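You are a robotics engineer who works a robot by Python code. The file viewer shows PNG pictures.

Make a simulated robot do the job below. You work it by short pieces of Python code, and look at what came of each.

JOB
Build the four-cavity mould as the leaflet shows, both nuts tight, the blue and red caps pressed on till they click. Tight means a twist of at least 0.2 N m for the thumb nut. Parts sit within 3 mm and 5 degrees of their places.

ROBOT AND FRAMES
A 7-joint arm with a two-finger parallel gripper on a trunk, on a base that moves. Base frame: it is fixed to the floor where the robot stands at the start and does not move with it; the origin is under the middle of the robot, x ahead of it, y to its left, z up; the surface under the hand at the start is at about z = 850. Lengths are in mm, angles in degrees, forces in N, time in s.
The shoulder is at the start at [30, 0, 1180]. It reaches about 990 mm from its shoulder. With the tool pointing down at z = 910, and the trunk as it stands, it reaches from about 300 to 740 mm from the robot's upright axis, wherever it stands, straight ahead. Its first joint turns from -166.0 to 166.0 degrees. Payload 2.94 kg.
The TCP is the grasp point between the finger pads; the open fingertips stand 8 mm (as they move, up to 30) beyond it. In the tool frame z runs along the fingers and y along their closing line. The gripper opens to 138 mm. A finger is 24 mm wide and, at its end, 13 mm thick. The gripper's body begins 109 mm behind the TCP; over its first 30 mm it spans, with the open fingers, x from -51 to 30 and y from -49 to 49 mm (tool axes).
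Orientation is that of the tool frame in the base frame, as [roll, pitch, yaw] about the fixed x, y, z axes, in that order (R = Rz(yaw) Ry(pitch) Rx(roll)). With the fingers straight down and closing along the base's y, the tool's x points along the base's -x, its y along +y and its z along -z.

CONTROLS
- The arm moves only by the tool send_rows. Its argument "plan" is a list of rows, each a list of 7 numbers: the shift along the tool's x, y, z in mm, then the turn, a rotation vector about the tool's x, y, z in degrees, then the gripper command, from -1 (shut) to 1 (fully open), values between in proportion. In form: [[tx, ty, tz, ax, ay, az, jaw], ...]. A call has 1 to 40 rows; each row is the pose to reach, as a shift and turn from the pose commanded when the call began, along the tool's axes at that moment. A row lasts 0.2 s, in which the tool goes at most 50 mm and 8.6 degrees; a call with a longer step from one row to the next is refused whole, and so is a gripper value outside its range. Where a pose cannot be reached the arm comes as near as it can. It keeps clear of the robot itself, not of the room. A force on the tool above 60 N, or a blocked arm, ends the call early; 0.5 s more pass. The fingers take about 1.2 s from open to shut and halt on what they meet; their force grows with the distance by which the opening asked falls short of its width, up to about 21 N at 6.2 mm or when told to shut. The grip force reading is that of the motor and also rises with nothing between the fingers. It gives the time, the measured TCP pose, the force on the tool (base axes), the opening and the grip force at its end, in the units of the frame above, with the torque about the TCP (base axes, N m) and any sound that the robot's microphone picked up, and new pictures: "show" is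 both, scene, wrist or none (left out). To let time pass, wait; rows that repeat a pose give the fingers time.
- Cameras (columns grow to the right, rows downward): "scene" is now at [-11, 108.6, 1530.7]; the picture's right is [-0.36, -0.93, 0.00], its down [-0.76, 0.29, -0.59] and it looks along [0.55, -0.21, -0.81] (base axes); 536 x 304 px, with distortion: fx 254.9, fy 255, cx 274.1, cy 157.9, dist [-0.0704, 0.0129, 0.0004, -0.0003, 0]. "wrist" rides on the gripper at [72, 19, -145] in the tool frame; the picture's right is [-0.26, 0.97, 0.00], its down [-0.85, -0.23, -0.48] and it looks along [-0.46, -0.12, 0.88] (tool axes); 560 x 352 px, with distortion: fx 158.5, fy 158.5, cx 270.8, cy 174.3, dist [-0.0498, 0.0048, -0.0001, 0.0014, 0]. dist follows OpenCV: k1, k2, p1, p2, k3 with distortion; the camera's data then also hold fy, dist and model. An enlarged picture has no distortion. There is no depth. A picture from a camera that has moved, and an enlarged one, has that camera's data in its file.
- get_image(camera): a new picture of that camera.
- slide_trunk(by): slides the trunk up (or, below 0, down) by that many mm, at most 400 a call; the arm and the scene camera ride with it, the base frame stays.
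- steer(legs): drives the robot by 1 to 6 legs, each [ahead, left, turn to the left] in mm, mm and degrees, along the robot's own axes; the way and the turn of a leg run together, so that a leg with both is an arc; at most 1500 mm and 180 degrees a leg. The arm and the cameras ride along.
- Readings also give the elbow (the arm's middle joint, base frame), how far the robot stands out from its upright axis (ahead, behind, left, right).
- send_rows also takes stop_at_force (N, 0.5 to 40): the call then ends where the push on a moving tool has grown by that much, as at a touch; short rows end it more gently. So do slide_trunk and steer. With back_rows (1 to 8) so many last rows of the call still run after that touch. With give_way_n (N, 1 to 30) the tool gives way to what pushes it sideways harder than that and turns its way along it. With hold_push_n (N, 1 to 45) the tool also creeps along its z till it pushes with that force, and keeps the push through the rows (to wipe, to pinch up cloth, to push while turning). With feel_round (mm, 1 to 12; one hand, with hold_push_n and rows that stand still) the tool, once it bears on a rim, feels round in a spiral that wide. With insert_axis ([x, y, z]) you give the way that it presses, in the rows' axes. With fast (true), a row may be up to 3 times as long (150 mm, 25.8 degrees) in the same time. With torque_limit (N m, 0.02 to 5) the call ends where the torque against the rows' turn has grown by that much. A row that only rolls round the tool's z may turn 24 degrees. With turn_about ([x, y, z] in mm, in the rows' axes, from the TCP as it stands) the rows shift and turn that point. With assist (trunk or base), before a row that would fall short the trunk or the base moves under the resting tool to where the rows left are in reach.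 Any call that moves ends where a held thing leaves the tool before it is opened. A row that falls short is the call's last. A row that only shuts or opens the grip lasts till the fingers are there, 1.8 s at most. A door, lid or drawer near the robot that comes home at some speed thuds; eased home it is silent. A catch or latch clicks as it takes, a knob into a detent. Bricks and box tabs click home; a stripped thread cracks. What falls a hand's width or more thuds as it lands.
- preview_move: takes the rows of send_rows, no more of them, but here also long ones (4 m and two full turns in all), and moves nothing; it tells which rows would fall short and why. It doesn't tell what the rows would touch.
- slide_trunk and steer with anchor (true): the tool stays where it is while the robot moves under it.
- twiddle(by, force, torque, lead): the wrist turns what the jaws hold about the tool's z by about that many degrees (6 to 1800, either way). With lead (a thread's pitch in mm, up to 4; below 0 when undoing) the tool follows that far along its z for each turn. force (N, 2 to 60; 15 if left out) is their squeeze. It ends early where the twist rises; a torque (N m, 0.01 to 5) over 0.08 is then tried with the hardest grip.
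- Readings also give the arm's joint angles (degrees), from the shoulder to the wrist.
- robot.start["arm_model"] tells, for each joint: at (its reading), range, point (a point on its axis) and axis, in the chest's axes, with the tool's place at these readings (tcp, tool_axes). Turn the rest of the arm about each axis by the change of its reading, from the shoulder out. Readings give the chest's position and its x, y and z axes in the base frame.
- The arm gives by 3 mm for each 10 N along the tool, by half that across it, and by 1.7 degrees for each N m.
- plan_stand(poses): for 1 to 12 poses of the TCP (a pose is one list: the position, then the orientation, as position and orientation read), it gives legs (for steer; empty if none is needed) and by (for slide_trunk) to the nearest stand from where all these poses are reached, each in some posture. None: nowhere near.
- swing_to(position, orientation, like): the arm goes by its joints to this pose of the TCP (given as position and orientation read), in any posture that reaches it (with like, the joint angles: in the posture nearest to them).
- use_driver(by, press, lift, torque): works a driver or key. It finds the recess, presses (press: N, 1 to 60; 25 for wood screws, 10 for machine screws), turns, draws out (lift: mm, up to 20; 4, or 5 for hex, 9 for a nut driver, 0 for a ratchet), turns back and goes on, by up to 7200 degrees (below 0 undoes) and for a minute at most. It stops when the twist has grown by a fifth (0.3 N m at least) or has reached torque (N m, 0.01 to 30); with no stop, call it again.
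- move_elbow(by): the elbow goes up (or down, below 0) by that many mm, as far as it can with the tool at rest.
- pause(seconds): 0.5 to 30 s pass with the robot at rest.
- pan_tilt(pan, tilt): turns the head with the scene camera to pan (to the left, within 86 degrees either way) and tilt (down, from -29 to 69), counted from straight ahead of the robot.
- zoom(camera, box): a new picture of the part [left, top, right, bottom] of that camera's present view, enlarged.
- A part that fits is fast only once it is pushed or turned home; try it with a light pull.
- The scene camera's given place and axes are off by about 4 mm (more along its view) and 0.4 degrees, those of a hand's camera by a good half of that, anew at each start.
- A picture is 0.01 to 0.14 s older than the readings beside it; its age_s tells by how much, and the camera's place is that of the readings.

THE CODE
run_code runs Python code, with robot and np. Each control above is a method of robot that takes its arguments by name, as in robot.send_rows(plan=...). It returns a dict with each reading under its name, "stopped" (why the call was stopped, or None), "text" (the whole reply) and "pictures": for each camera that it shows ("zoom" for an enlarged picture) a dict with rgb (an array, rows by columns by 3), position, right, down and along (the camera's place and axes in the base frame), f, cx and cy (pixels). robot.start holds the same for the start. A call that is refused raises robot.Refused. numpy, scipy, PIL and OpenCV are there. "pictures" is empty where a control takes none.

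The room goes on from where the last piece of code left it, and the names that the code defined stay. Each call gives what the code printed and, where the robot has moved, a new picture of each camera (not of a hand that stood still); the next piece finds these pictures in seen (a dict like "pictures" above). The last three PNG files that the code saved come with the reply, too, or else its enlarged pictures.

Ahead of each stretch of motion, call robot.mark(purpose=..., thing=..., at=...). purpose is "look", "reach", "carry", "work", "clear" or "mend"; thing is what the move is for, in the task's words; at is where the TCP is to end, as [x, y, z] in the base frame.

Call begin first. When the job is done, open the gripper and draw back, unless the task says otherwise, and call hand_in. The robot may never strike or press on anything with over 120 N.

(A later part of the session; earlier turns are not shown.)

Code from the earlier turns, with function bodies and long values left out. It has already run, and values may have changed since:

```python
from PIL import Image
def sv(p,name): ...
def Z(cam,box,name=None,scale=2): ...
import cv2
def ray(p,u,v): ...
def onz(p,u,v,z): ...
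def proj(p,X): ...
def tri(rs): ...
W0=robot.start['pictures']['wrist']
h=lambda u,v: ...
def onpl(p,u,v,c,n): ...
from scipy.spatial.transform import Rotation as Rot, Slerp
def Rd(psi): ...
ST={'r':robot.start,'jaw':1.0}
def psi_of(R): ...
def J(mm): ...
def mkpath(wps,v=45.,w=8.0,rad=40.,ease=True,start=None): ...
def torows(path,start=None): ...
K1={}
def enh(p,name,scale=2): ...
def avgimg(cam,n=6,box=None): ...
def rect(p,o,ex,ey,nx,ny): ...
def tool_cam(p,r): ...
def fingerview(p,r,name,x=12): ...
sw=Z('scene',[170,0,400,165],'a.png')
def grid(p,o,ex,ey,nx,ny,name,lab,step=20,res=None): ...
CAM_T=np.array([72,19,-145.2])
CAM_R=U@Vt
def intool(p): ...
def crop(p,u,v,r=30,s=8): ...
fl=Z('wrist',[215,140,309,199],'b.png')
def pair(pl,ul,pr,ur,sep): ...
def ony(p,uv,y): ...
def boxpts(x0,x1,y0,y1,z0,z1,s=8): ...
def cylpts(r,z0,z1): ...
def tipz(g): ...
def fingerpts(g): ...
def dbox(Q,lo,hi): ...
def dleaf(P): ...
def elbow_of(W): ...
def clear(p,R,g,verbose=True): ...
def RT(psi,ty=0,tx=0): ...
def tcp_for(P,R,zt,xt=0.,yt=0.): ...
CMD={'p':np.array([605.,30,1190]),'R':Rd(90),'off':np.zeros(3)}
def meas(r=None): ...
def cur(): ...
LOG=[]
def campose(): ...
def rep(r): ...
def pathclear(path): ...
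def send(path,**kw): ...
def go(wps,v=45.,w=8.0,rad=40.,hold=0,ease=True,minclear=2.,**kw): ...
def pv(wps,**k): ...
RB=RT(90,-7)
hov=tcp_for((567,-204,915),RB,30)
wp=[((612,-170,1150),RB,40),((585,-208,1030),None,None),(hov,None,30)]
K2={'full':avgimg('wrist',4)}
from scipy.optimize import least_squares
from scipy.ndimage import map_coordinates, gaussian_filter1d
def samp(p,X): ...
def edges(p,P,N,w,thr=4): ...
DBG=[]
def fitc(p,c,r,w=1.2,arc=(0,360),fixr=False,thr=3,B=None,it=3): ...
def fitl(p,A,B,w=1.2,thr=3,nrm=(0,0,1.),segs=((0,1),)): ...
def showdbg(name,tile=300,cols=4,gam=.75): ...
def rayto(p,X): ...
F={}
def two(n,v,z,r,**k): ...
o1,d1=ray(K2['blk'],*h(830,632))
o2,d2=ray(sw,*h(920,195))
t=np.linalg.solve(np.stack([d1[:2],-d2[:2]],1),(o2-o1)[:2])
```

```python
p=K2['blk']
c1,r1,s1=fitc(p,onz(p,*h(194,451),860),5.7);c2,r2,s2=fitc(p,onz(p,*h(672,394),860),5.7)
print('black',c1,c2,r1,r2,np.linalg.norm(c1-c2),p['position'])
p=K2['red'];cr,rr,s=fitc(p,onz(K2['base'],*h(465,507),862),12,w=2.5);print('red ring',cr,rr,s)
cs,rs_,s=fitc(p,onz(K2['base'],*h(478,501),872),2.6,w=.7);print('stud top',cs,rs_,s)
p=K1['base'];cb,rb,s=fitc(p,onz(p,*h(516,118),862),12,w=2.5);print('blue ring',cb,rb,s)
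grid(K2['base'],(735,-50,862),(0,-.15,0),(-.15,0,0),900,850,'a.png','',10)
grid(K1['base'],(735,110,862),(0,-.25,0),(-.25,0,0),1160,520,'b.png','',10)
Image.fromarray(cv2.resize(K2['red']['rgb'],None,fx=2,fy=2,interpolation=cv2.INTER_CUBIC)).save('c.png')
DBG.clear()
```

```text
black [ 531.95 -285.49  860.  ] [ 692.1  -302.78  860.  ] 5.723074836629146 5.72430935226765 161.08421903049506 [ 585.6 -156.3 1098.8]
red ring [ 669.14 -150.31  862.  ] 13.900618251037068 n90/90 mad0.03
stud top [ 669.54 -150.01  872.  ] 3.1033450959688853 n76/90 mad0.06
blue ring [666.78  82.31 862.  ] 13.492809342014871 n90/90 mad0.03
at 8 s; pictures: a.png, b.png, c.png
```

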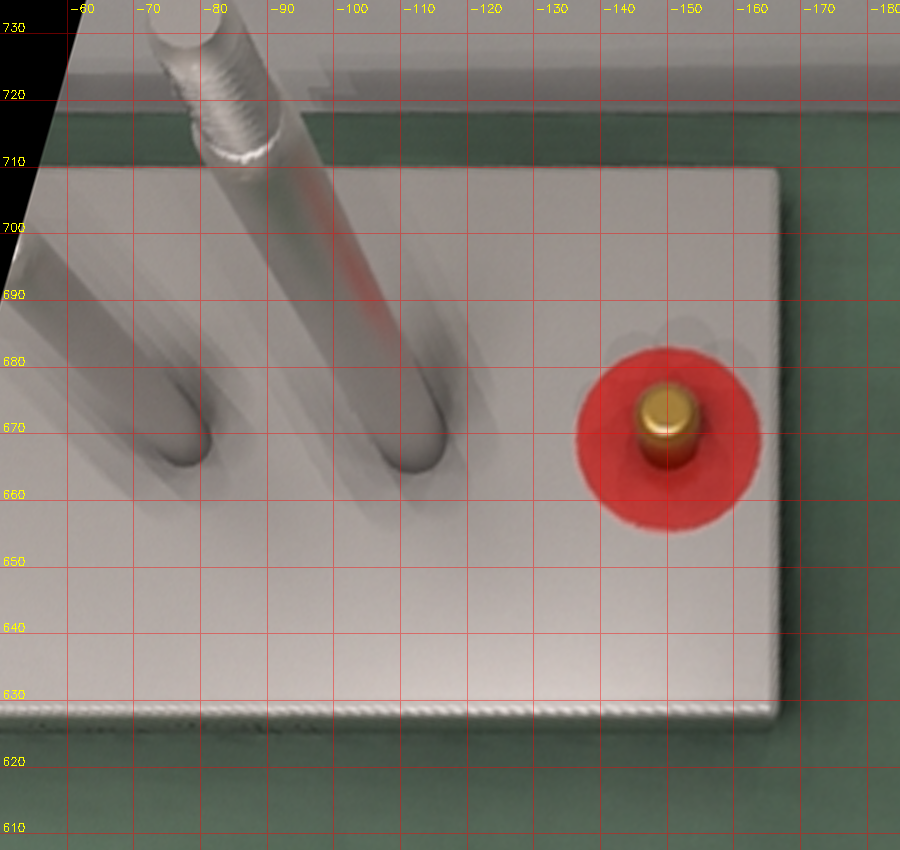

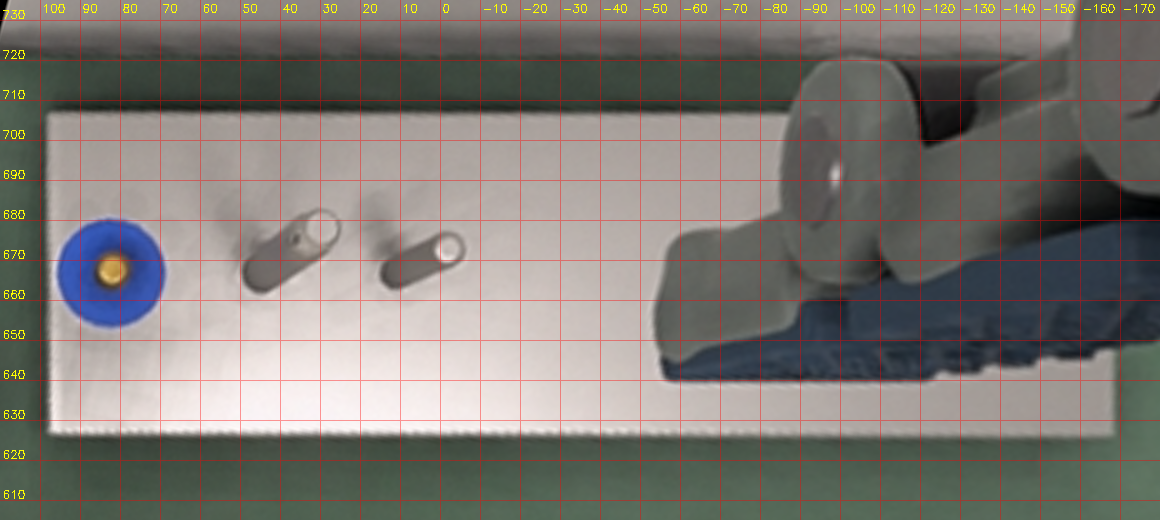

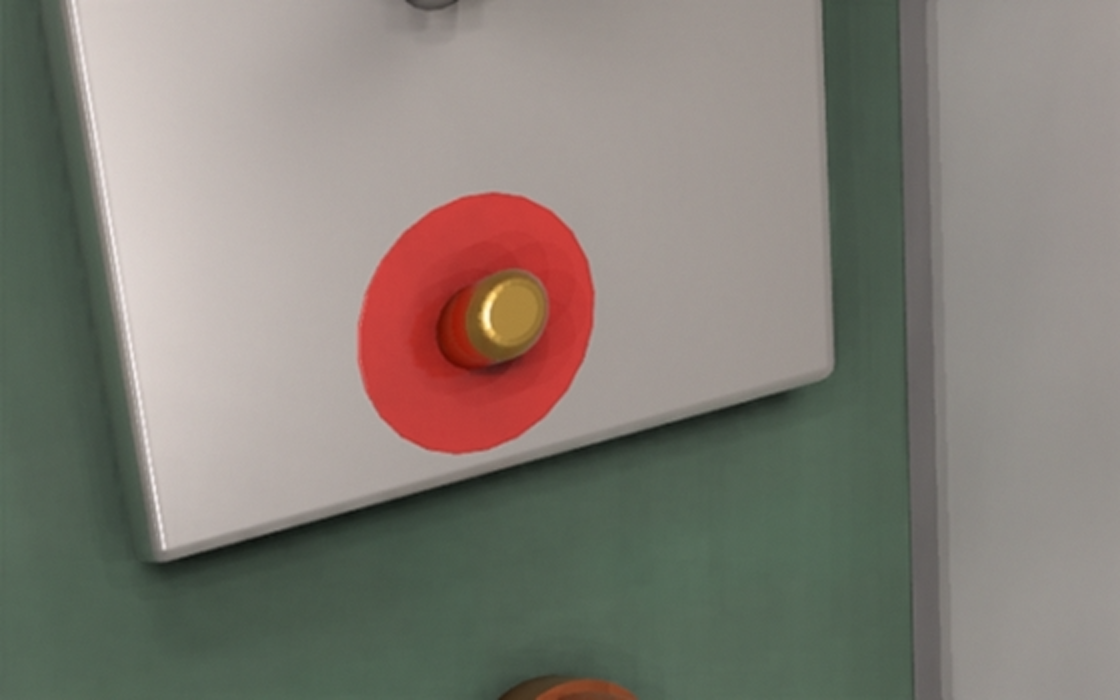

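```python
p=K2['cap']
cb,rb,s=fitc(p,(567.7,-205.6,850),8.5,arc=(35,125));print(cb,rb,s)
ct,rt,s=fitc(p,(567.7,-205.6,866),6.5,w=.8);print(ct,rt,s)
def zover(p,ct,cb):
    o,d=rayto(p,ct);t=((cb-o)[:2]@d[:2])/(d[:2]@d[:2]);return o+t*d
print(zover(p,ct,cb))
p=K1['small'];cb2,rb,s=fitc(p,onz(p,*h(440,255),850),8.5,arc=(-80,30),w=2);print(cb2,rb,s);ct2,rt,s=fitc(p,onz(p,*h(393,248),866),6.5,w=1);print(ct2,rt,s,zover(p,ct2,cb2))
p=K2['bush4'];ct,rt,s=fitc(p,onz(K2['blk'],*h(616,114),874),8.8,w=1,arc=(-120,60));print('bush top',ct,rt,s);cb,rb,s=fitc(p,(ct[0],ct[1],850),10,arc=(100,200),w=2.5);print(cb,rb,s,zover(p,ct,cb))
showdbg('a.png',cols=3)
```

```text
[ 567.61 -205.96  850.  ] 8.712498634230334 n23/23 mad0.02
[ 567.49 -205.94  866.  ] 6.327795023006216 n90/90 mad0.03
[ 567.5  -205.92  866.09]
[317.34 250.94 850.  ] 8.167286186612804 n28/28 mad0.03
[316.48 251.51 866.  ] 6.625111693066207 n90/90 mad0.03 [317.4  251.06 867.41]
bush top [ 676.09 -203.86  874.  ] 8.008705855304523 n44/45 mad0.05
[ 676.7  -204.69  850.  ] 10.163365504018506 n25/25 mad0.02 [ 676.9  -204.29  871.98]
at 8 s; pictures: a.png
```

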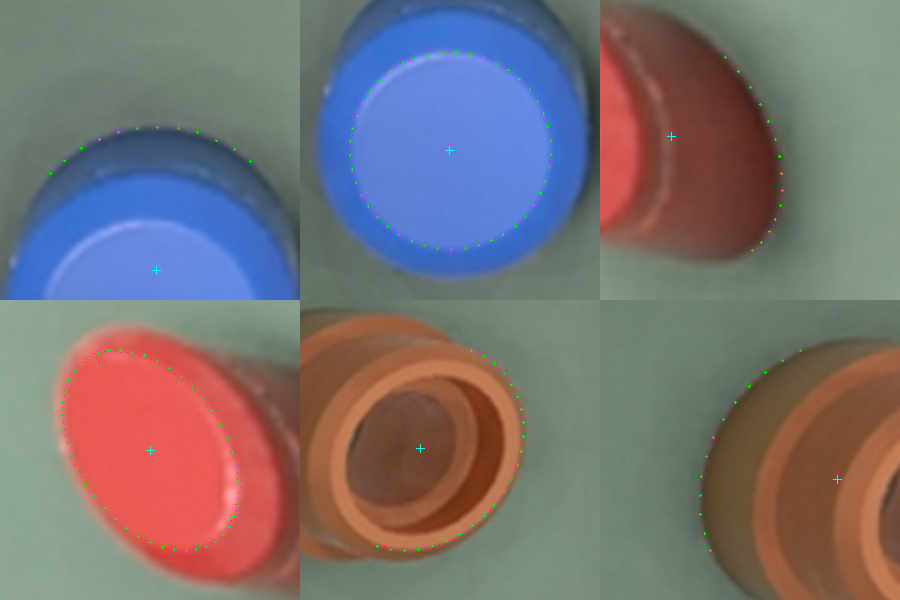

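```python
CMD['p']=CMD['p']+np.array([-0.1,-1.8,1.1]);CMD['off']=np.zeros(3)
WALLX=730.;WALLY=-394.
def cmdcam(p):
    q=dict(p);q['given']={k:np.array(p[k]) for k in('position','right','down','along')}
    q['position']=CMD['p']+CMD['R']@CAM_T;q['right'],q['down'],q['along']=(CMD['R']@CAM_R).T;q['cmd']=cur();return q
WK={k:W0[k] for k in('f','fy','cx','cy','dist')}
def wz(X,size=94,name=None,n=1):
    """wrist zoom centred on world point X, camera pose from the commanded pose"""
    q=cmdcam({**W0});u,v=proj(q,X)[0];hh=size*352/560
    u=np.clip(u,size/2,560-size/2);v=np.clip(v,hh/2,352-hh/2)
    p=cmdcam(Z('wrist',[u-size/2,v-hh/2,u+size/2,v+hh/2],name))
    if n>1: p['rgb']=np.mean([p['rgb'].astype(np.float32)]+[Z('wrist',[u-size/2,v-hh/2,u+size/2,v+hh/2])['rgb'].astype(np.float32) for _ in range(n-1)],0)
    return p
PX=2.4;TIP=29.7
p=wz((567.5,-206,866));ct,rt,s=fitc(p,(567.7,-205.6,866.3),6.3,w=1.);print(ct,rt,s);DBG.clear()
tg=tcp_for((ct[0],ct[1]-0.6,855),RB,TIP,PX);print(tg)
r=go([(tg+[0,0,12],RB,25,30),(tg,RB,25,15)])
robot.mark(purpose='reach',thing='blue cap',at=list(map(float,tg)))
p=wz((567.5,-206,860),name='a.png');ct2,rt,s=fitc(p,ct,6.3,w=1.);print(ct2,rt,s);DBG.clear()
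```

```text
[ 567.78 -205.88  866.3 ] 6.3386086945330575 n90/90 mad0.03
[ 567.78 -212.48  884.19]
rows 5 min clear (('cam/leaf', np.float64(19.287101853194937)), array([ 567., -210.,  940.]))
t 9.2 cmd [ 567.78 -212.48  884.19] tcp-cmd [ 0.22 -0.92 -1.09] [0.1  0.1  0.01] cam-cmd [ 0.69 -0.5   0.07] [0.19 0.09 0.11] 
   F [-0.2, 0.9, 0.1] T [-0.01, 0.02, 0.02] gap 25.0 gf 0.1 elbow [303.4, -147.2, 1363.8] chest [-0.0, 0.9, 1178.9] | stop: None
[ 567.34 -205.89  866.3 ] 6.404050731845416 n90/90 mad0.03
at 9 s; pictures: scene, wrist, a.png
```

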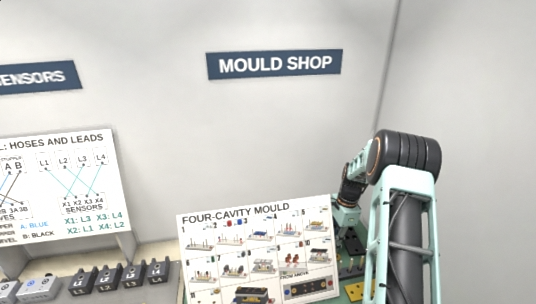

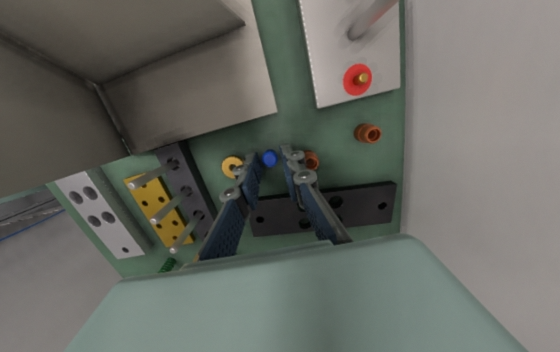

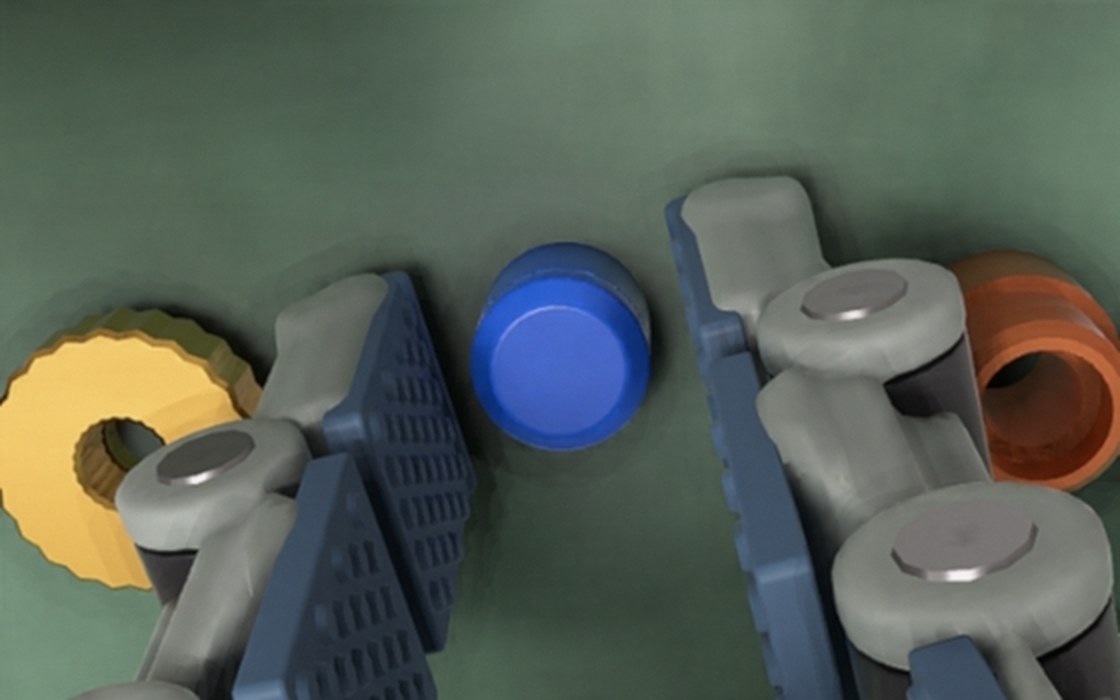

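```python
K3={}
K3['cap']=p
K3['b1']=wz((532,-285,860));K3['b2']=wz((692,-302,860));K3['red']=wz((669,-150,866));K3['post']=wz((668,-112,900),140);K3['rack']=wz((455,-240,900),140,name='b.png');K3['yel']=wz((392,-247,858),120);K3['white']=wz((307,-215,870),140);K3['bush4']=wz((677,-204,860))
K3['full']=cmdcam(avgimg('wrist',4))
def recam(p,P,R):
    q=dict(p);q['position']=P+R@CAM_T;q['right'],q['down'],q['along']=(R@CAM_R).T;return q
P2=hov+np.array([-0.1,-1.8,1.1])
for nm,pa_,pb_,pr_ in (('hover',recam(K2['blk'],P2,RB),recam(K2['blk'],P2,RB),recam(K2['red'],P2,RB)),('now',K3['b1'],K3['b2'],K3['red'])):
    c1,r1,s1=fitc(pa_,(532,-285.5,860),5.7,w=2.5);c2,r2,s2=fitc(pb_,(692,-302.7,860),5.7,w=2.5);cr,rr,s=fitc(pr_,(669,-150.3,862),13.9,w=2.5)
    print(nm,pa_['position'],c1,c2,round(r1,2),round(r2,2),np.linalg.norm(c1-c2),s1,s2,'ring',cr,rr,s)
    F[nm]=[rayto(pa_,c1),rayto(pb_,c2),rayto(pr_,cr)]
for k in range(3): print(tri([F['hover'][k],F['now'][k]]))
showdbg('a.png',cols=3)
```

```text
hover [ 585.9  -155.69 1098.77] [ 531.93 -285.52  860.  ] [ 692.29 -303.46  860.  ] 5.73 5.74 161.3583678130975 n75/90 mad0.05 n69/90 mad0.10 ring [ 669.59 -150.63  862.  ] 13.900511262173271 n90/90 mad0.03
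now [ 586.78 -158.72 1037.08] [ 531.52 -286.21  860.  ] [ 692.72 -304.34  860.  ] 5.84 5.86 162.21986829843573 n85/90 mad0.05 n87/90 mad0.06 ring [ 670.26 -150.24  862.  ] 14.105173903167167 n89/90 mad0.03
(array([ 532.82, -283.28,  864.09]), [0.03, 0.03])
(array([ 690.53, -301.17,  863.78]), [0.09, 0.09])
(array([ 667.48, -150.64,  867.9 ]), [0.12, 0.12])
at 9 s; pictures: b.png, a.png
```

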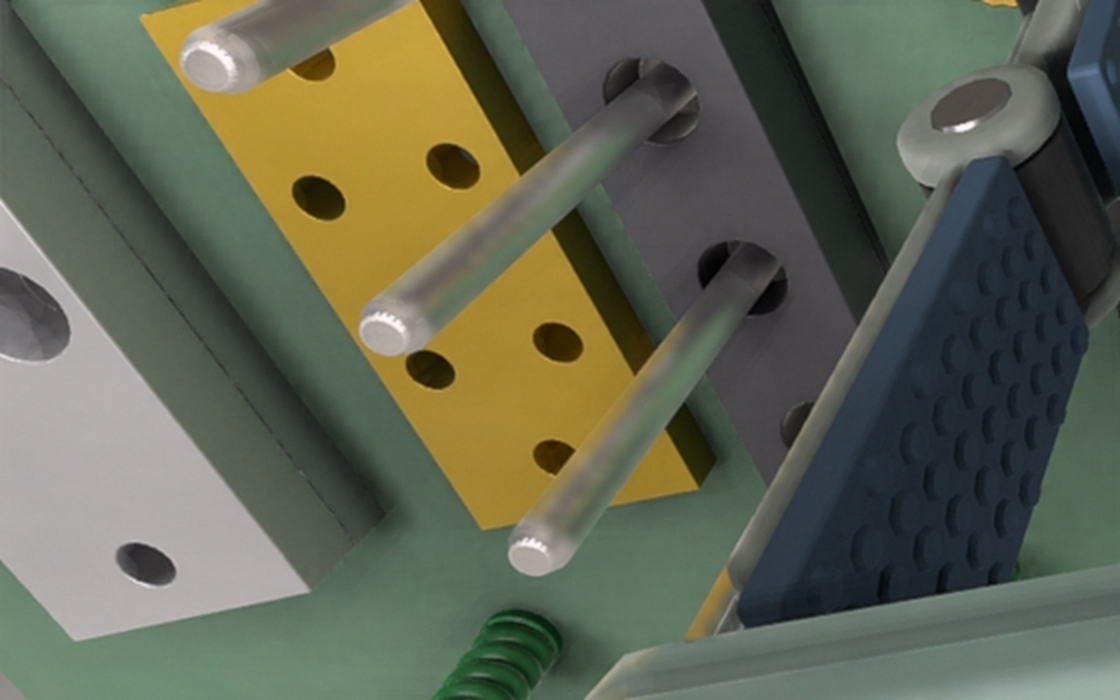

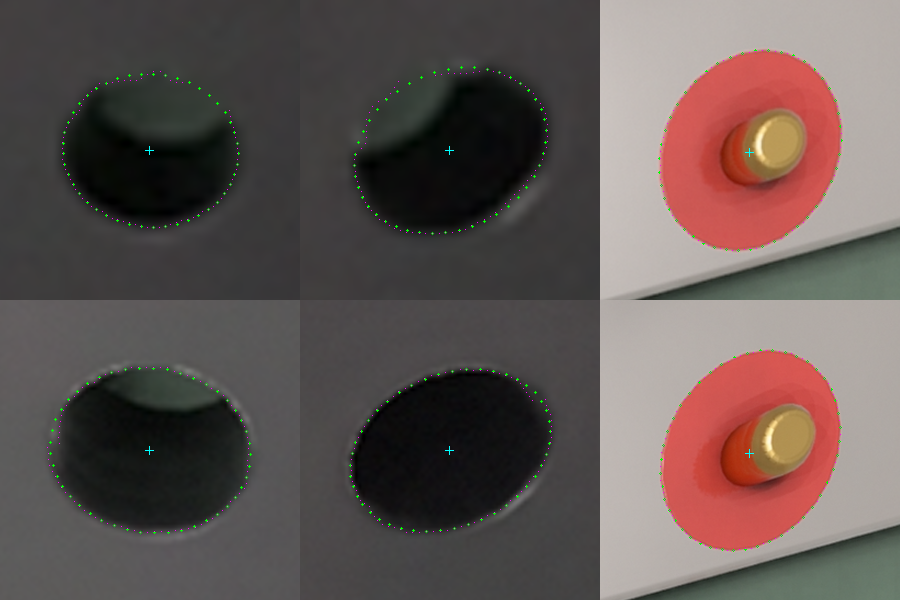

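```python
CAM_T0=CAM_T.copy()
def campose():
    w=robot.get_image(camera='wrist')['pictures']['wrist']
    Rc=np.stack([w['right'],w['down'],w['along']],1);U,_,Vt=np.linalg.svd(Rc);R=U@Vt@CAM_R.T
    return np.array(w['position'])-R@CAM_T0,R
CAM_T=np.array([69.6,19,-142.7]);PX=0.;TIP=30.
def jaw(mm,n=1):
    j=-1. if mm is None else J(mm)
    r=robot.send_rows(plan=[[0,0,0,0,0,0,j]]*n);ST['jaw']=j;return rep(r)
r=jaw(8)
p=wz((567.5,-206,860),name='a.png');ct,rt,s=fitc(p,(567.4,-207.5,866.3),6.3,w=1.5);print(ct,rt,s)
HELD=CMD['R'].T@(ct-CMD['p']);print('cap top in tool',HELD)
y=recam(K3['yel'],*cur())
pts=[fitc(y,(x_,y_,858),4.7,w=2.5) for x_,y_ in [(392.8,-293),(392.7,-201),(378.6,-267),(378.7,-227),(406.8,-267),(406.7,-227)]]
for q in pts: print(q)
showdbg('b.png')
```

```text
t 9.9 cmd [ 567.78 -212.48  884.19] tcp-cmd [ 0.22 -1.02 -1.49] [ 0.1 -0.  -0. ] cam-cmd [ 0.71 -0.52 -0.33] [0.19 0.08 0.11] 
   F [-0.2, 0.3, 1.1] T [0.04, 0.01, 0.03] gap 16.9 gf 15.1 elbow [303.4, -147.2, 1363.8] chest [0.1, 0.9, 1178.9] | stop: None
    mean force: [0.29, -0.17, -0.07]
[ 567.65 -207.25  866.3 ] 6.292675773269139 n90/90 mad0.02
cap top in tool [ 3.02 -0.13 18.39]
(array([ 394.36, -291.67,  858.  ]), 3.114073498016, 'n44/90 mad0.15')
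(array([ 392.03, -199.72,  858.  ]), 4.669358156302338, 'n31/90 mad0.23')
(array([ 382.35, -265.74,  858.  ]), 4.687958992581357, 'n90/90 mad0.03')
(array([ 381.57, -225.99,  858.  ]), 3.7745404211043447, 'n45/90 mad0.14')
(array([ 410.2 , -265.81,  858.  ]), 4.703028092577595, 'n90/90 mad0.03')
(array([ 410.42, -225.92,  858.  ]), 4.720114291281917, 'n90/90 mad0.03')
at 10 s; pictures: scene, wrist, a.png, b.png
```

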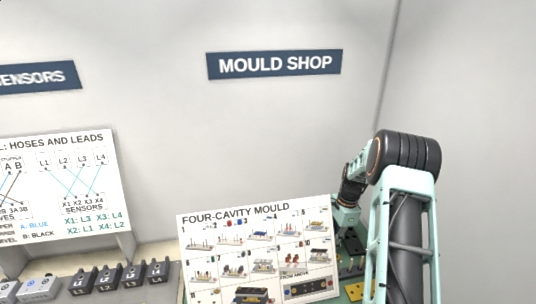

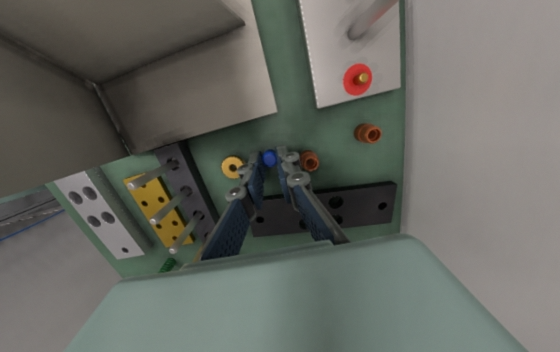

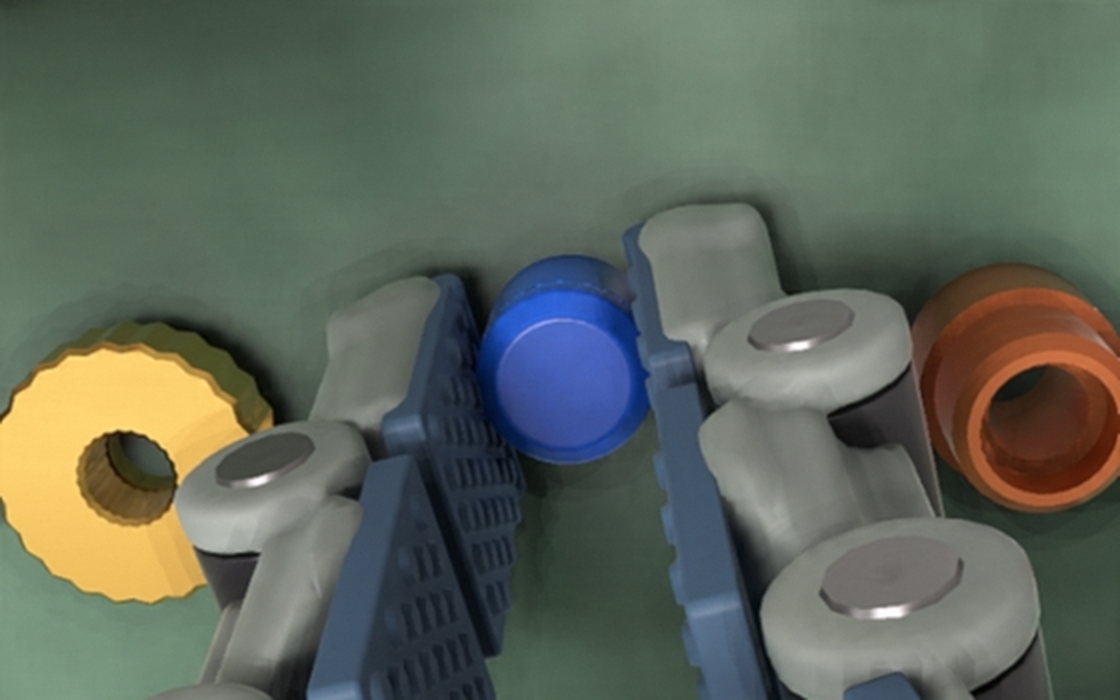

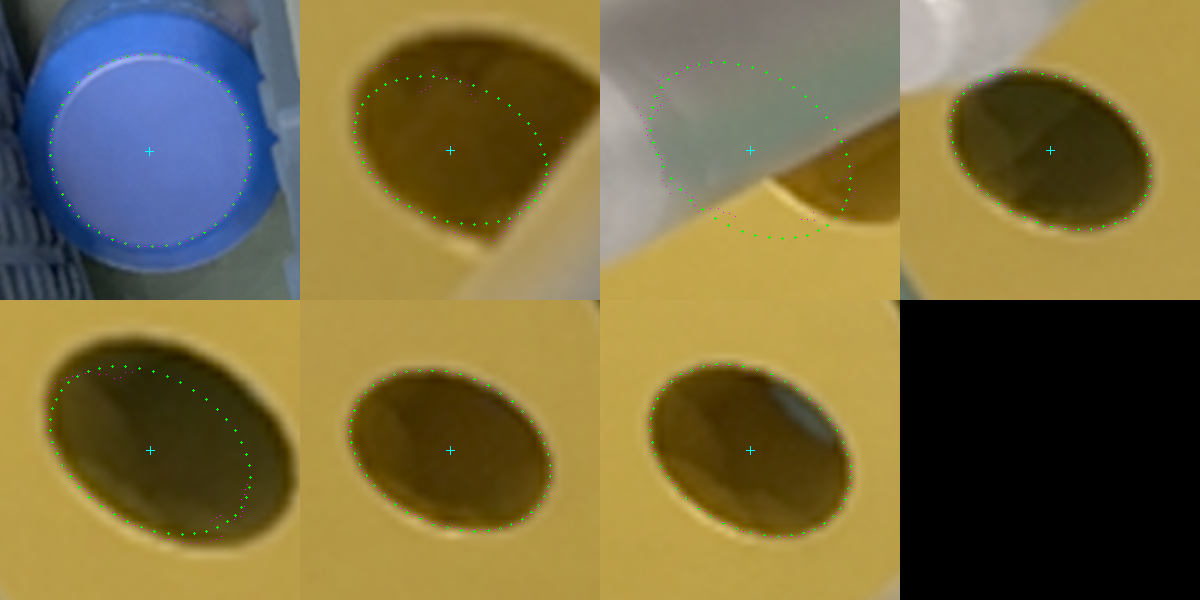

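```python
def at(P,R,held): return np.array(P,float)-R@held
capbot=CMD['R'].T@(ct-[0,0,16.3]-CMD['p'])
tg=at((667,80.5,893),RB,capbot)
wp=[(at((580,-210,930),RB,capbot),RB,None),(at((625,-150,1000),RB,capbot),RB,None),(at((662,84,1000),RB,capbot),RB,None),(tg,RB,None,35)]
robot.mark(purpose='carry',thing='blue cap',at=list(map(float,tg-[0,0,27])))
r=go(wp,rad=35)
K4={'full':cmdcam(avgimg('wrist',4))}
K4['cap']=wz((667,81,880),name='a.png')
K4['posts']=wz((667,0,900),160,name='b.png')
K4['blocks']=wz((645,190,900),170,name='c.png')
```

```text
rows 14 min clear (('body/leaf', np.float64(9.878091414798469)), array([ 605., -183., 1002.]))
t 13.1 cmd [667.13  75.26 927.19] tcp-cmd [ 0.07  1.04 -1.69] [0.1  0.1  0.11] cam-cmd [ 0.14  1.27 -2.42] [0.2  0.13 0.14] 
   F [0.6, -0.8, 0.3] T [-0.03, 0.01, 0.0] gap 16.9 gf 14.5 elbow [351.1, 3.8, 1345.8] chest [0.2, 0.9, 1179.1] | stop: None
at 13 s; pictures: scene, wrist, a.png, b.png, c.png
```

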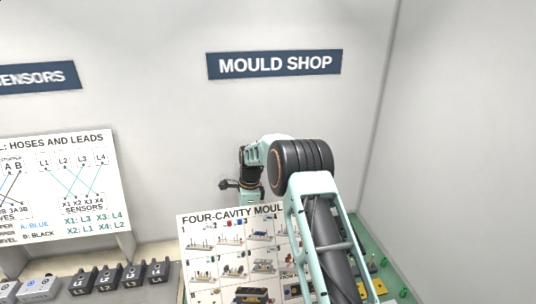

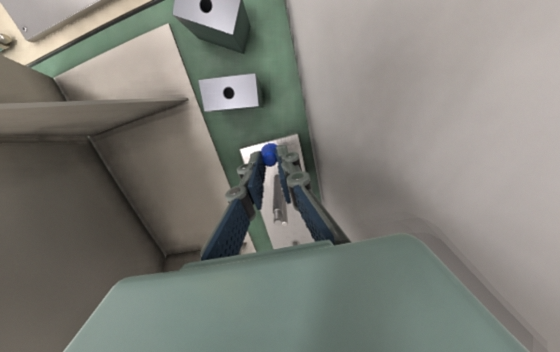

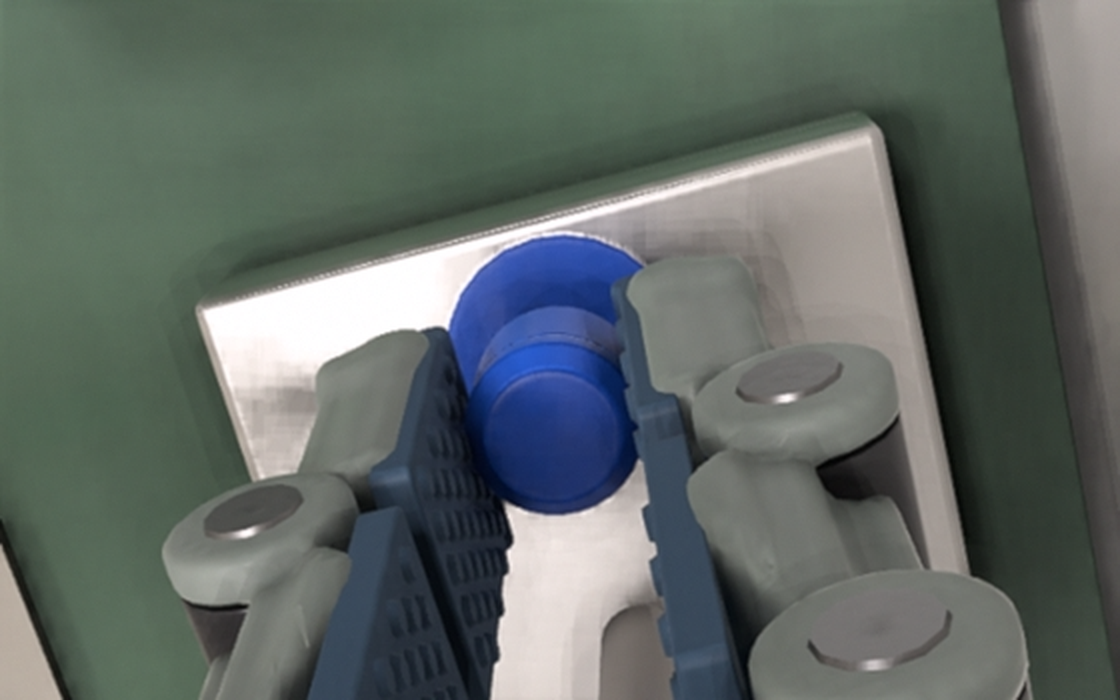

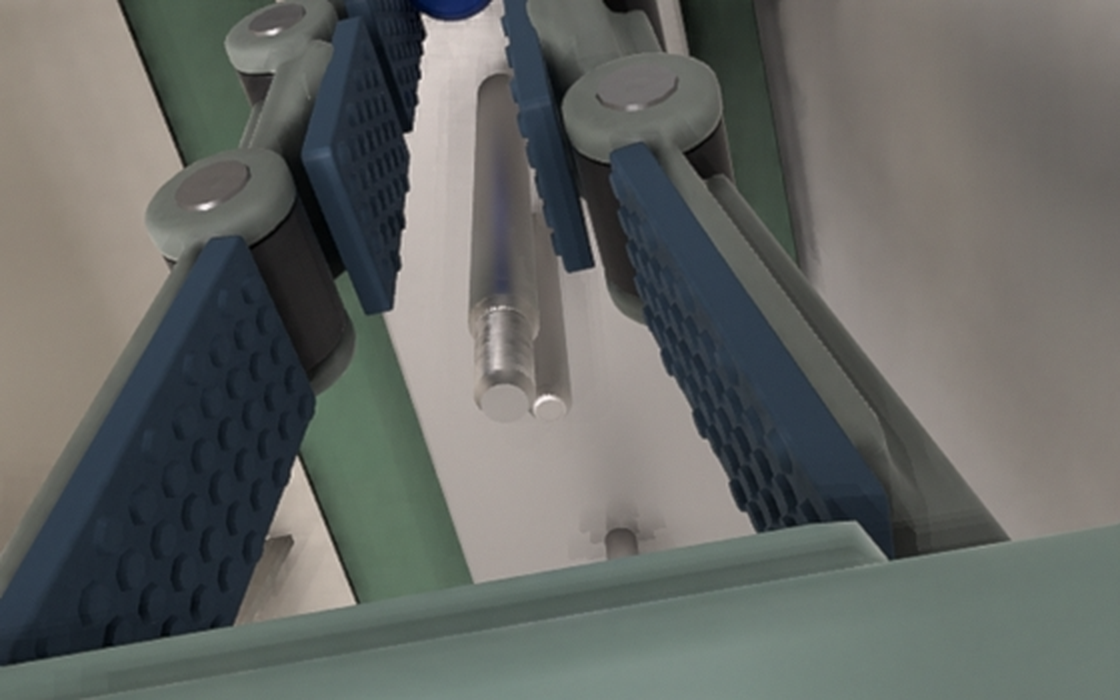

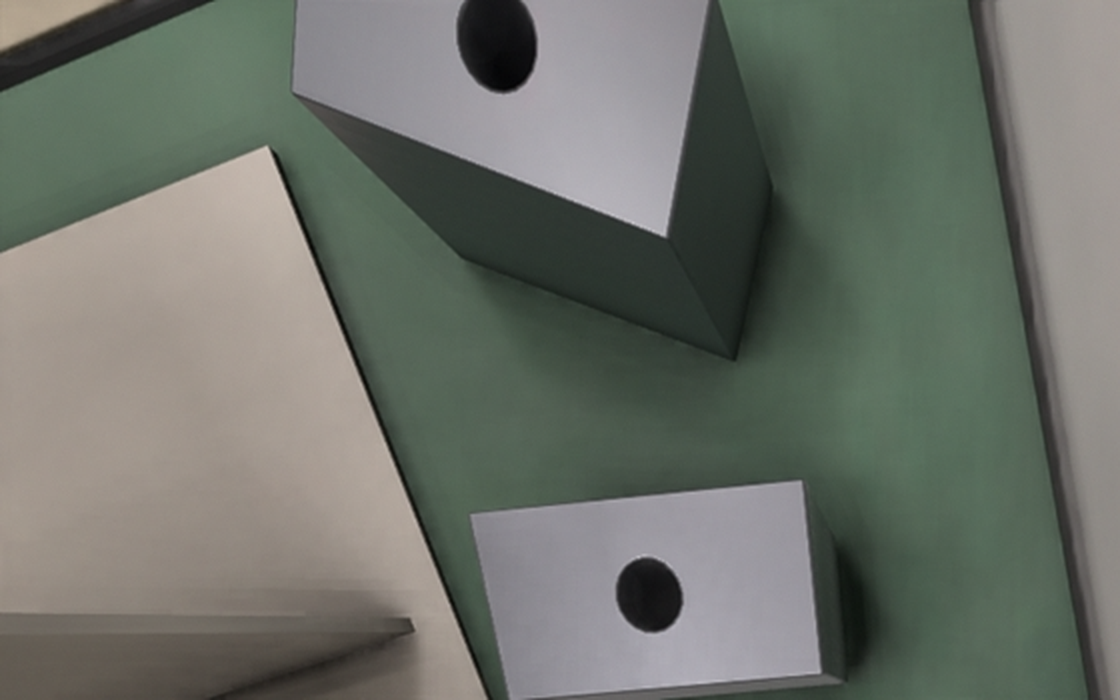

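```python
p=wz((667,81,880),n=3);K4['cap']=p
ZB=865.5
cr,rr,s=fitc(p,(667,80.5,ZB),13.6,w=2.5,arc=(55,175));print('ring',cr,rr,s)
print('ring fix',fitc(p,cr,13.55,w=1,arc=(55,175),fixr=True))
L=fitl(p,(627,94,ZB),(627,72,ZB),w=3);Rr=fitl(p,(707,94,ZB),(707,45,ZB),w=3);print(L,Rr)
top=CMD['p']+CMD['R']@HELD
print('cap top',top,fitc(p,top,6.3,w=.8),'silh',fitc(p,top-[0,0,2],8.5,w=.8,arc=(215,310)))
# same base edges in the earlier near view
q=recam(K3['red'],*K3['red']['cmd'])
L2=fitl(q,(627.5,-160,ZB),(627.5,-135,ZB),w=3);R2=fitl(q,(707.5,-160,ZB),(707.5,-125,ZB),w=3);print(L2,R2,fitc(q,(667.5,-152.5,ZB),13.6,w=2))
showdbg('a.png')
grid(p,(715,105,ZB),(0,-.1,0),(-.1,0,0),700,960,'b.png','',5);
```

```text
ring [671.35  71.18 865.5 ] 21.88165687970106 n17/30 mad0.19
ring fix (array([671.33,  71.46, 865.5 ]), 13.55, 'n16/30 mad0.15')
(array([625.76,  94.  , 865.5 ]), array([625.6,  72. , 865.5]), 'n39/40 mad0.01') (array([706.61,  94.  , 865.5 ]), array([706.48,  45.  , 865.5 ]), 'n39/40 mad0.01')
cap top [667.   80.5 909.3] (array([666.94,  80.25, 909.3 ]), 6.355511476473517, 'n86/90 mad0.04') silh (array([667.07,  80.55, 907.3 ]), 8.65310675556121, 'n24/24 mad0.02')
(array([ 627.77, -160.  ,  865.5 ]), array([ 627.83, -135.  ,  865.5 ]), 'n37/40 mad0.01') (array([ 707.01, -160.  ,  865.5 ]), array([ 707.1, -125. ,  865.5]), 'n26/40 mad0.01') (array([ 667.27, -152.62,  865.5 ]), 13.599759454953634, 'n89/90 mad0.03')
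at 13 s; pictures: a.png, b.png
```

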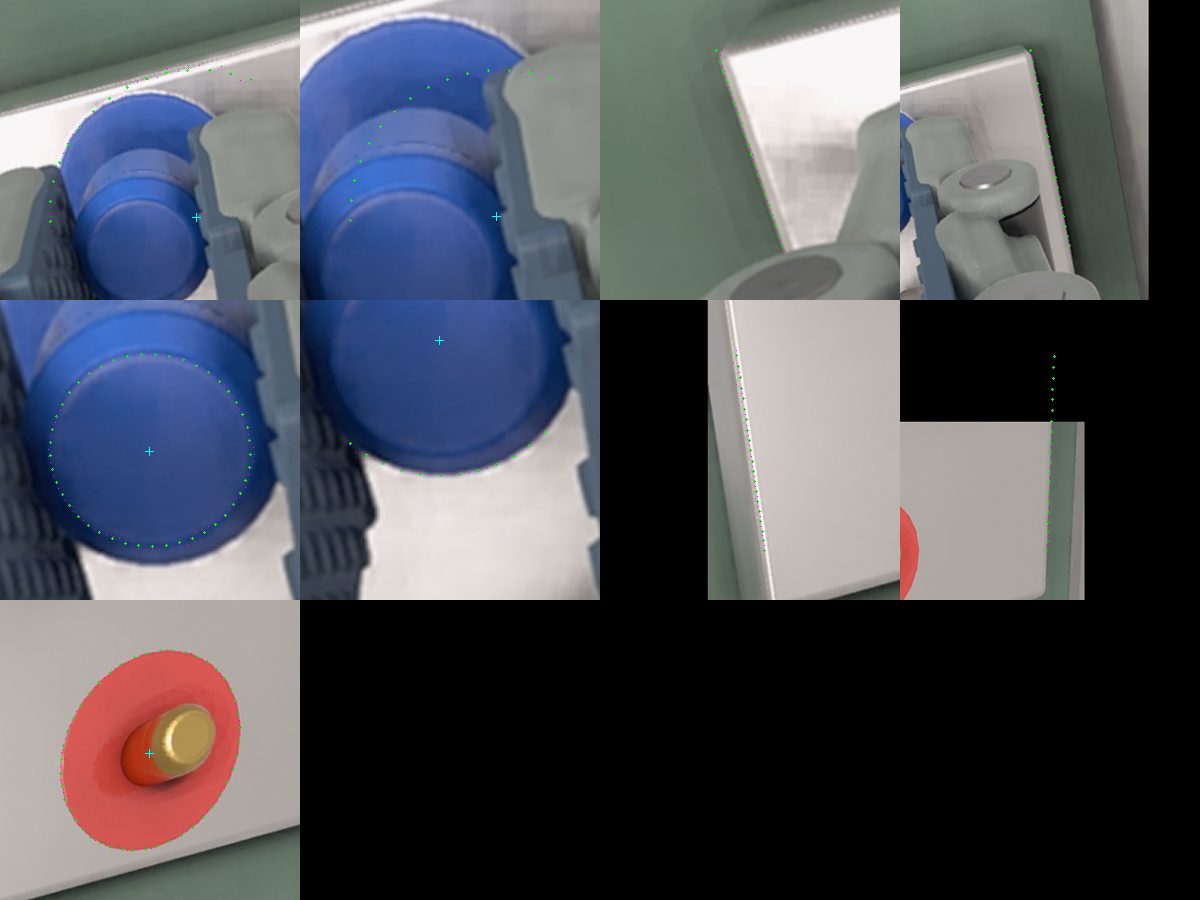

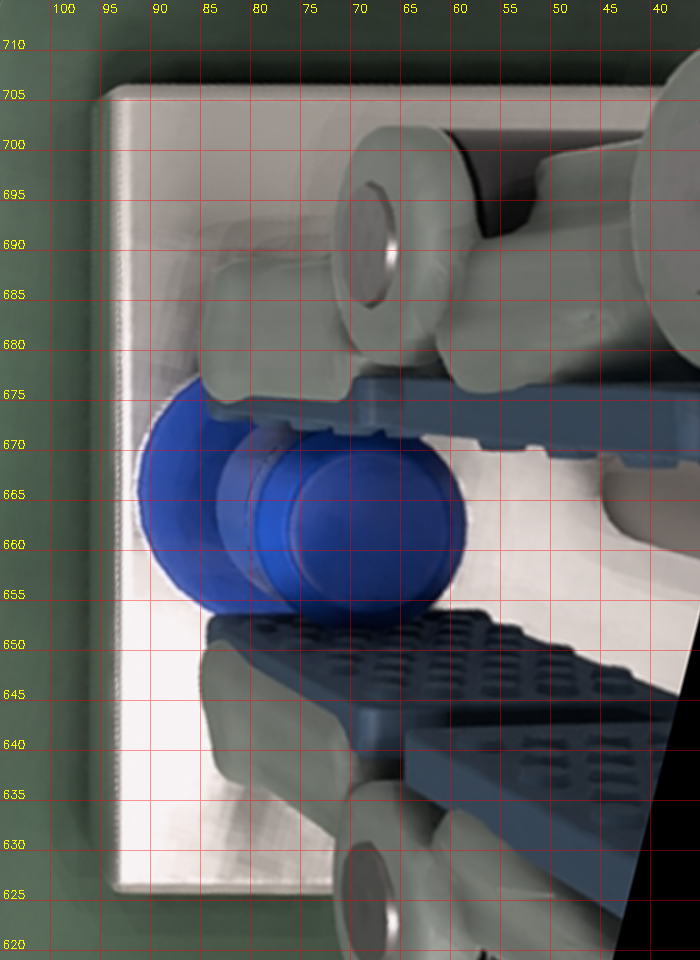

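```python
cr,rr,s=fitc(p,(666.2,78.2,867.3),13.5,w=1,arc=(50,175));print('ring',cr,rr,s);DBG.clear()
d=np.array([cr[0]-666.97,cr[1]-80.35,0]);print(d)
P0=CMD['p']+d
robot.mark(purpose='work',thing='blue cap',at=list(map(float,P0-[0,0,27])))
r=go([(P0-[0,0,9],RB,None,5),(P0-[0,0,34],RB,None,2.5)],ease=False,rad=3,stop_at_force=18)
p=wz((667,79,870),name='a.png')
```

```text
ring [666.08  78.31 867.3 ] 13.284154727496745 n30/32 mad0.05
[-0.89 -2.04  0.  ]
rows 12 min clear (('body/wx', np.float64(14.33925696351298)), array([667.,  74., 922.]))
t 15.9 cmd [666.25  73.22 893.19] tcp-cmd [-0.35  0.78  6.41] [ 0.3  -0.2  -0.02] cam-cmd [-0.79  0.79  5.7 ] [ 0.45 -0.01  0.04] 
   F [-2.6, -0.2, 11.5] T [0.08, 0.08, -0.01] gap 16.4 gf 14.8 elbow [354.7, 0.8, 1331.1] chest [-1.0, -0.2, 1180.6] | stop: None
    heard: snap
at 16 s; pictures: scene, wrist, a.png
```

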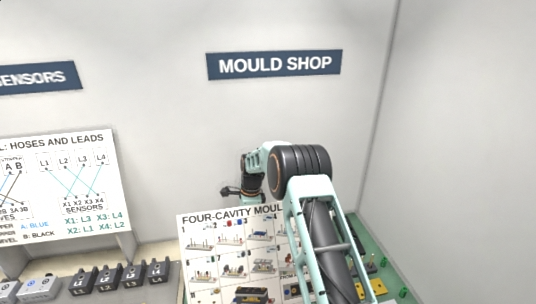

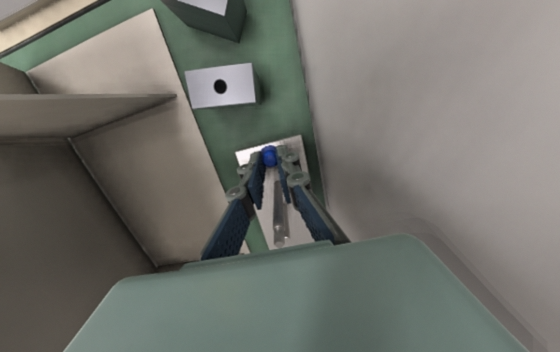

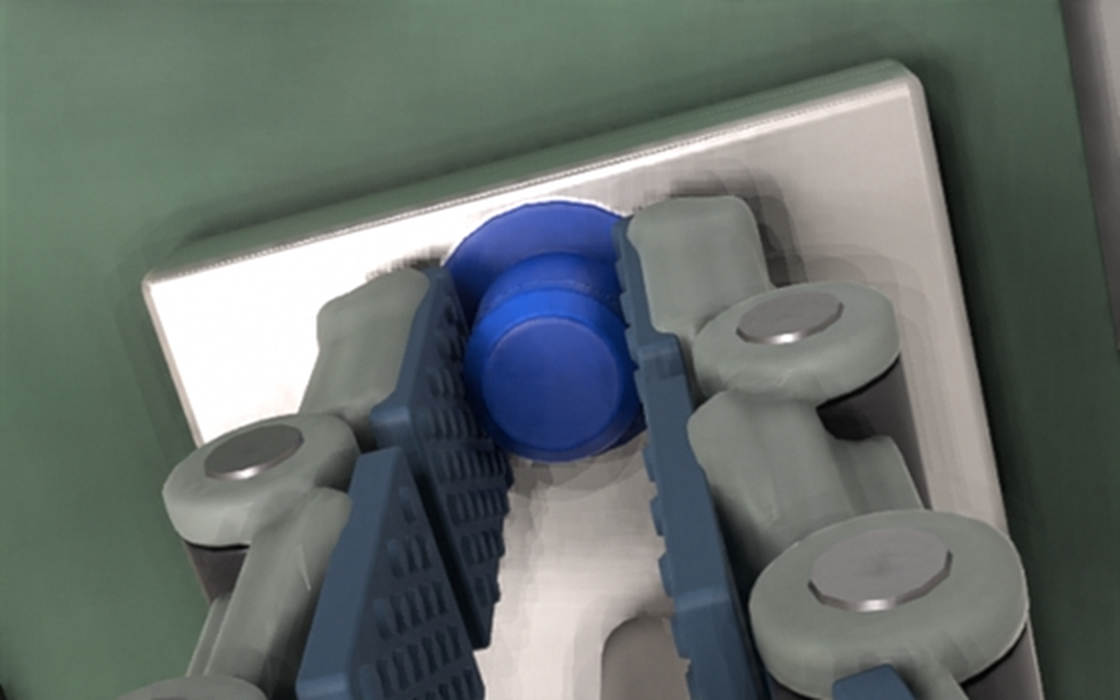

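```python
K4['seated']=wz((667,79,870),n=2)
r=go([(CMD['p']+[0,0,10.3],RB,None,5)],ease=False,hold=2)
```

```text
rows 5 min clear (('body/wx', np.float64(14.754274859723182)), array([666.,  73., 897.]))
t 17.2 cmd [666.25  73.22 903.49] tcp-cmd [-0.15  0.78 -0.29] [0.1  0.2  0.12] cam-cmd [-0.39  2.23  0.41] [0.25 0.06 0.14] 
   F [0.6, -0.8, -0.8] T [-0.03, 0.01, -0.02] gap 16.4 gf 14.7 elbow [353.8, 2.2, 1334.6] chest [0.3, -0.2, 1179.2] | stop: None
    mean force: [-0.18, 0.56, -1.13] / heard: pop
at 17 s; pictures: scene, wrist, 122_zoom.png, 123_zoom.png
```

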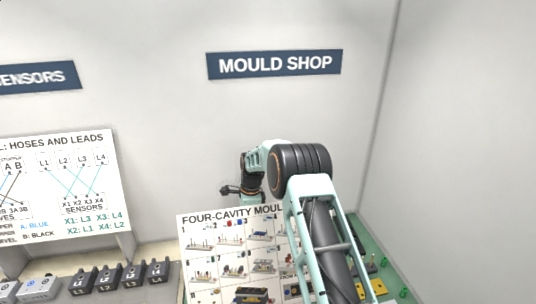

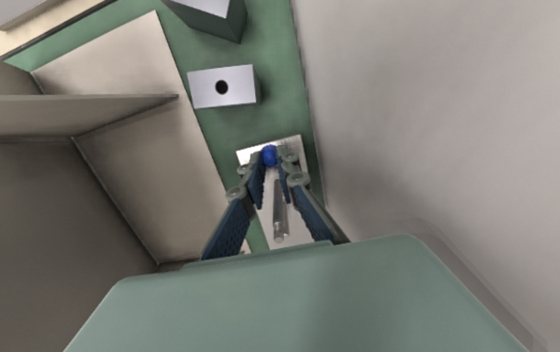

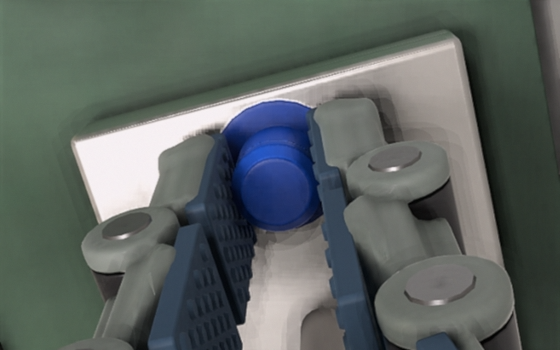

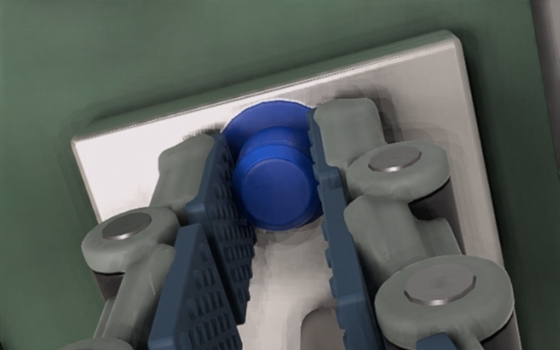

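```python
robot.mark(purpose='mend',thing='blue cap',at=[666.2,73.2,899])
P=CMD['p'].copy()
r=go([(P+[0,0,9],RB,None,5),((P[0],P[1],891.5),RB,None,2.5)],ease=False,rad=0,hold=1,stop_at_force=22)
```

```text
rows 12 min clear (('body/wx', np.float64(14.754274859723182)), array([666.,  73., 908.]))
t 19.8 cmd [666.25  73.22 891.5 ] tcp-cmd [-0.25  1.38  7.  ] [ 0.4  -0.2   0.17] cam-cmd [-0.09 -0.45  7.22] [ 0.36 -0.15  0.06] 
   F [-3.4, -0.5, 15.4] T [0.03, 0.1, 0.0] gap 16.4 gf 14.3 elbow [357.8, -0.5, 1331.4] chest [-1.7, -0.9, 1179.0] | stop: None
    heard: snap
at 20 s; pictures: scene, wrist
```

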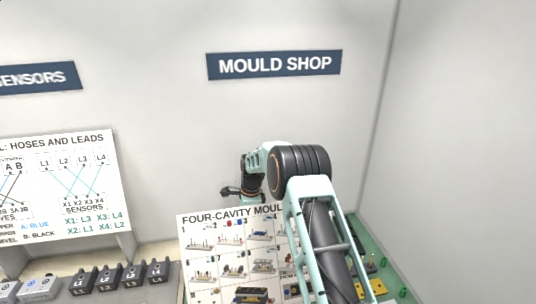

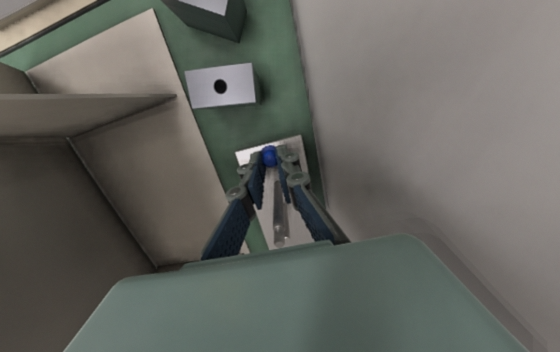

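```python
robot.mark(purpose='work',thing='blue cap',at=[666.2,73.2,899.5])
r=go([((666.25,73.22,899.6),RB,None,3)],ease=False,hold=2)
```

```text
rows 5 min clear (('body/wx', np.float64(14.75)), array([666.,  73., 900.]))
t 20.9 cmd [666.25  73.22 899.6 ] tcp-cmd [-0.25  1.38 -1.1 ] [0.1 0.  0.3] cam-cmd [ 0.47  0.55 -0.34] [0.17 0.04 0.03] 
   F [-0.9, -0.6, 2.6] T [0.01, 0.01, 0.01] gap 16.4 gf 14.6 elbow [354.7, -0.2, 1333.7] chest [-0.7, -0.8, 1178.9] | stop: None
    mean force: [-0.51, -0.1, 1.74]
at 21 s; pictures: scene, wrist
```

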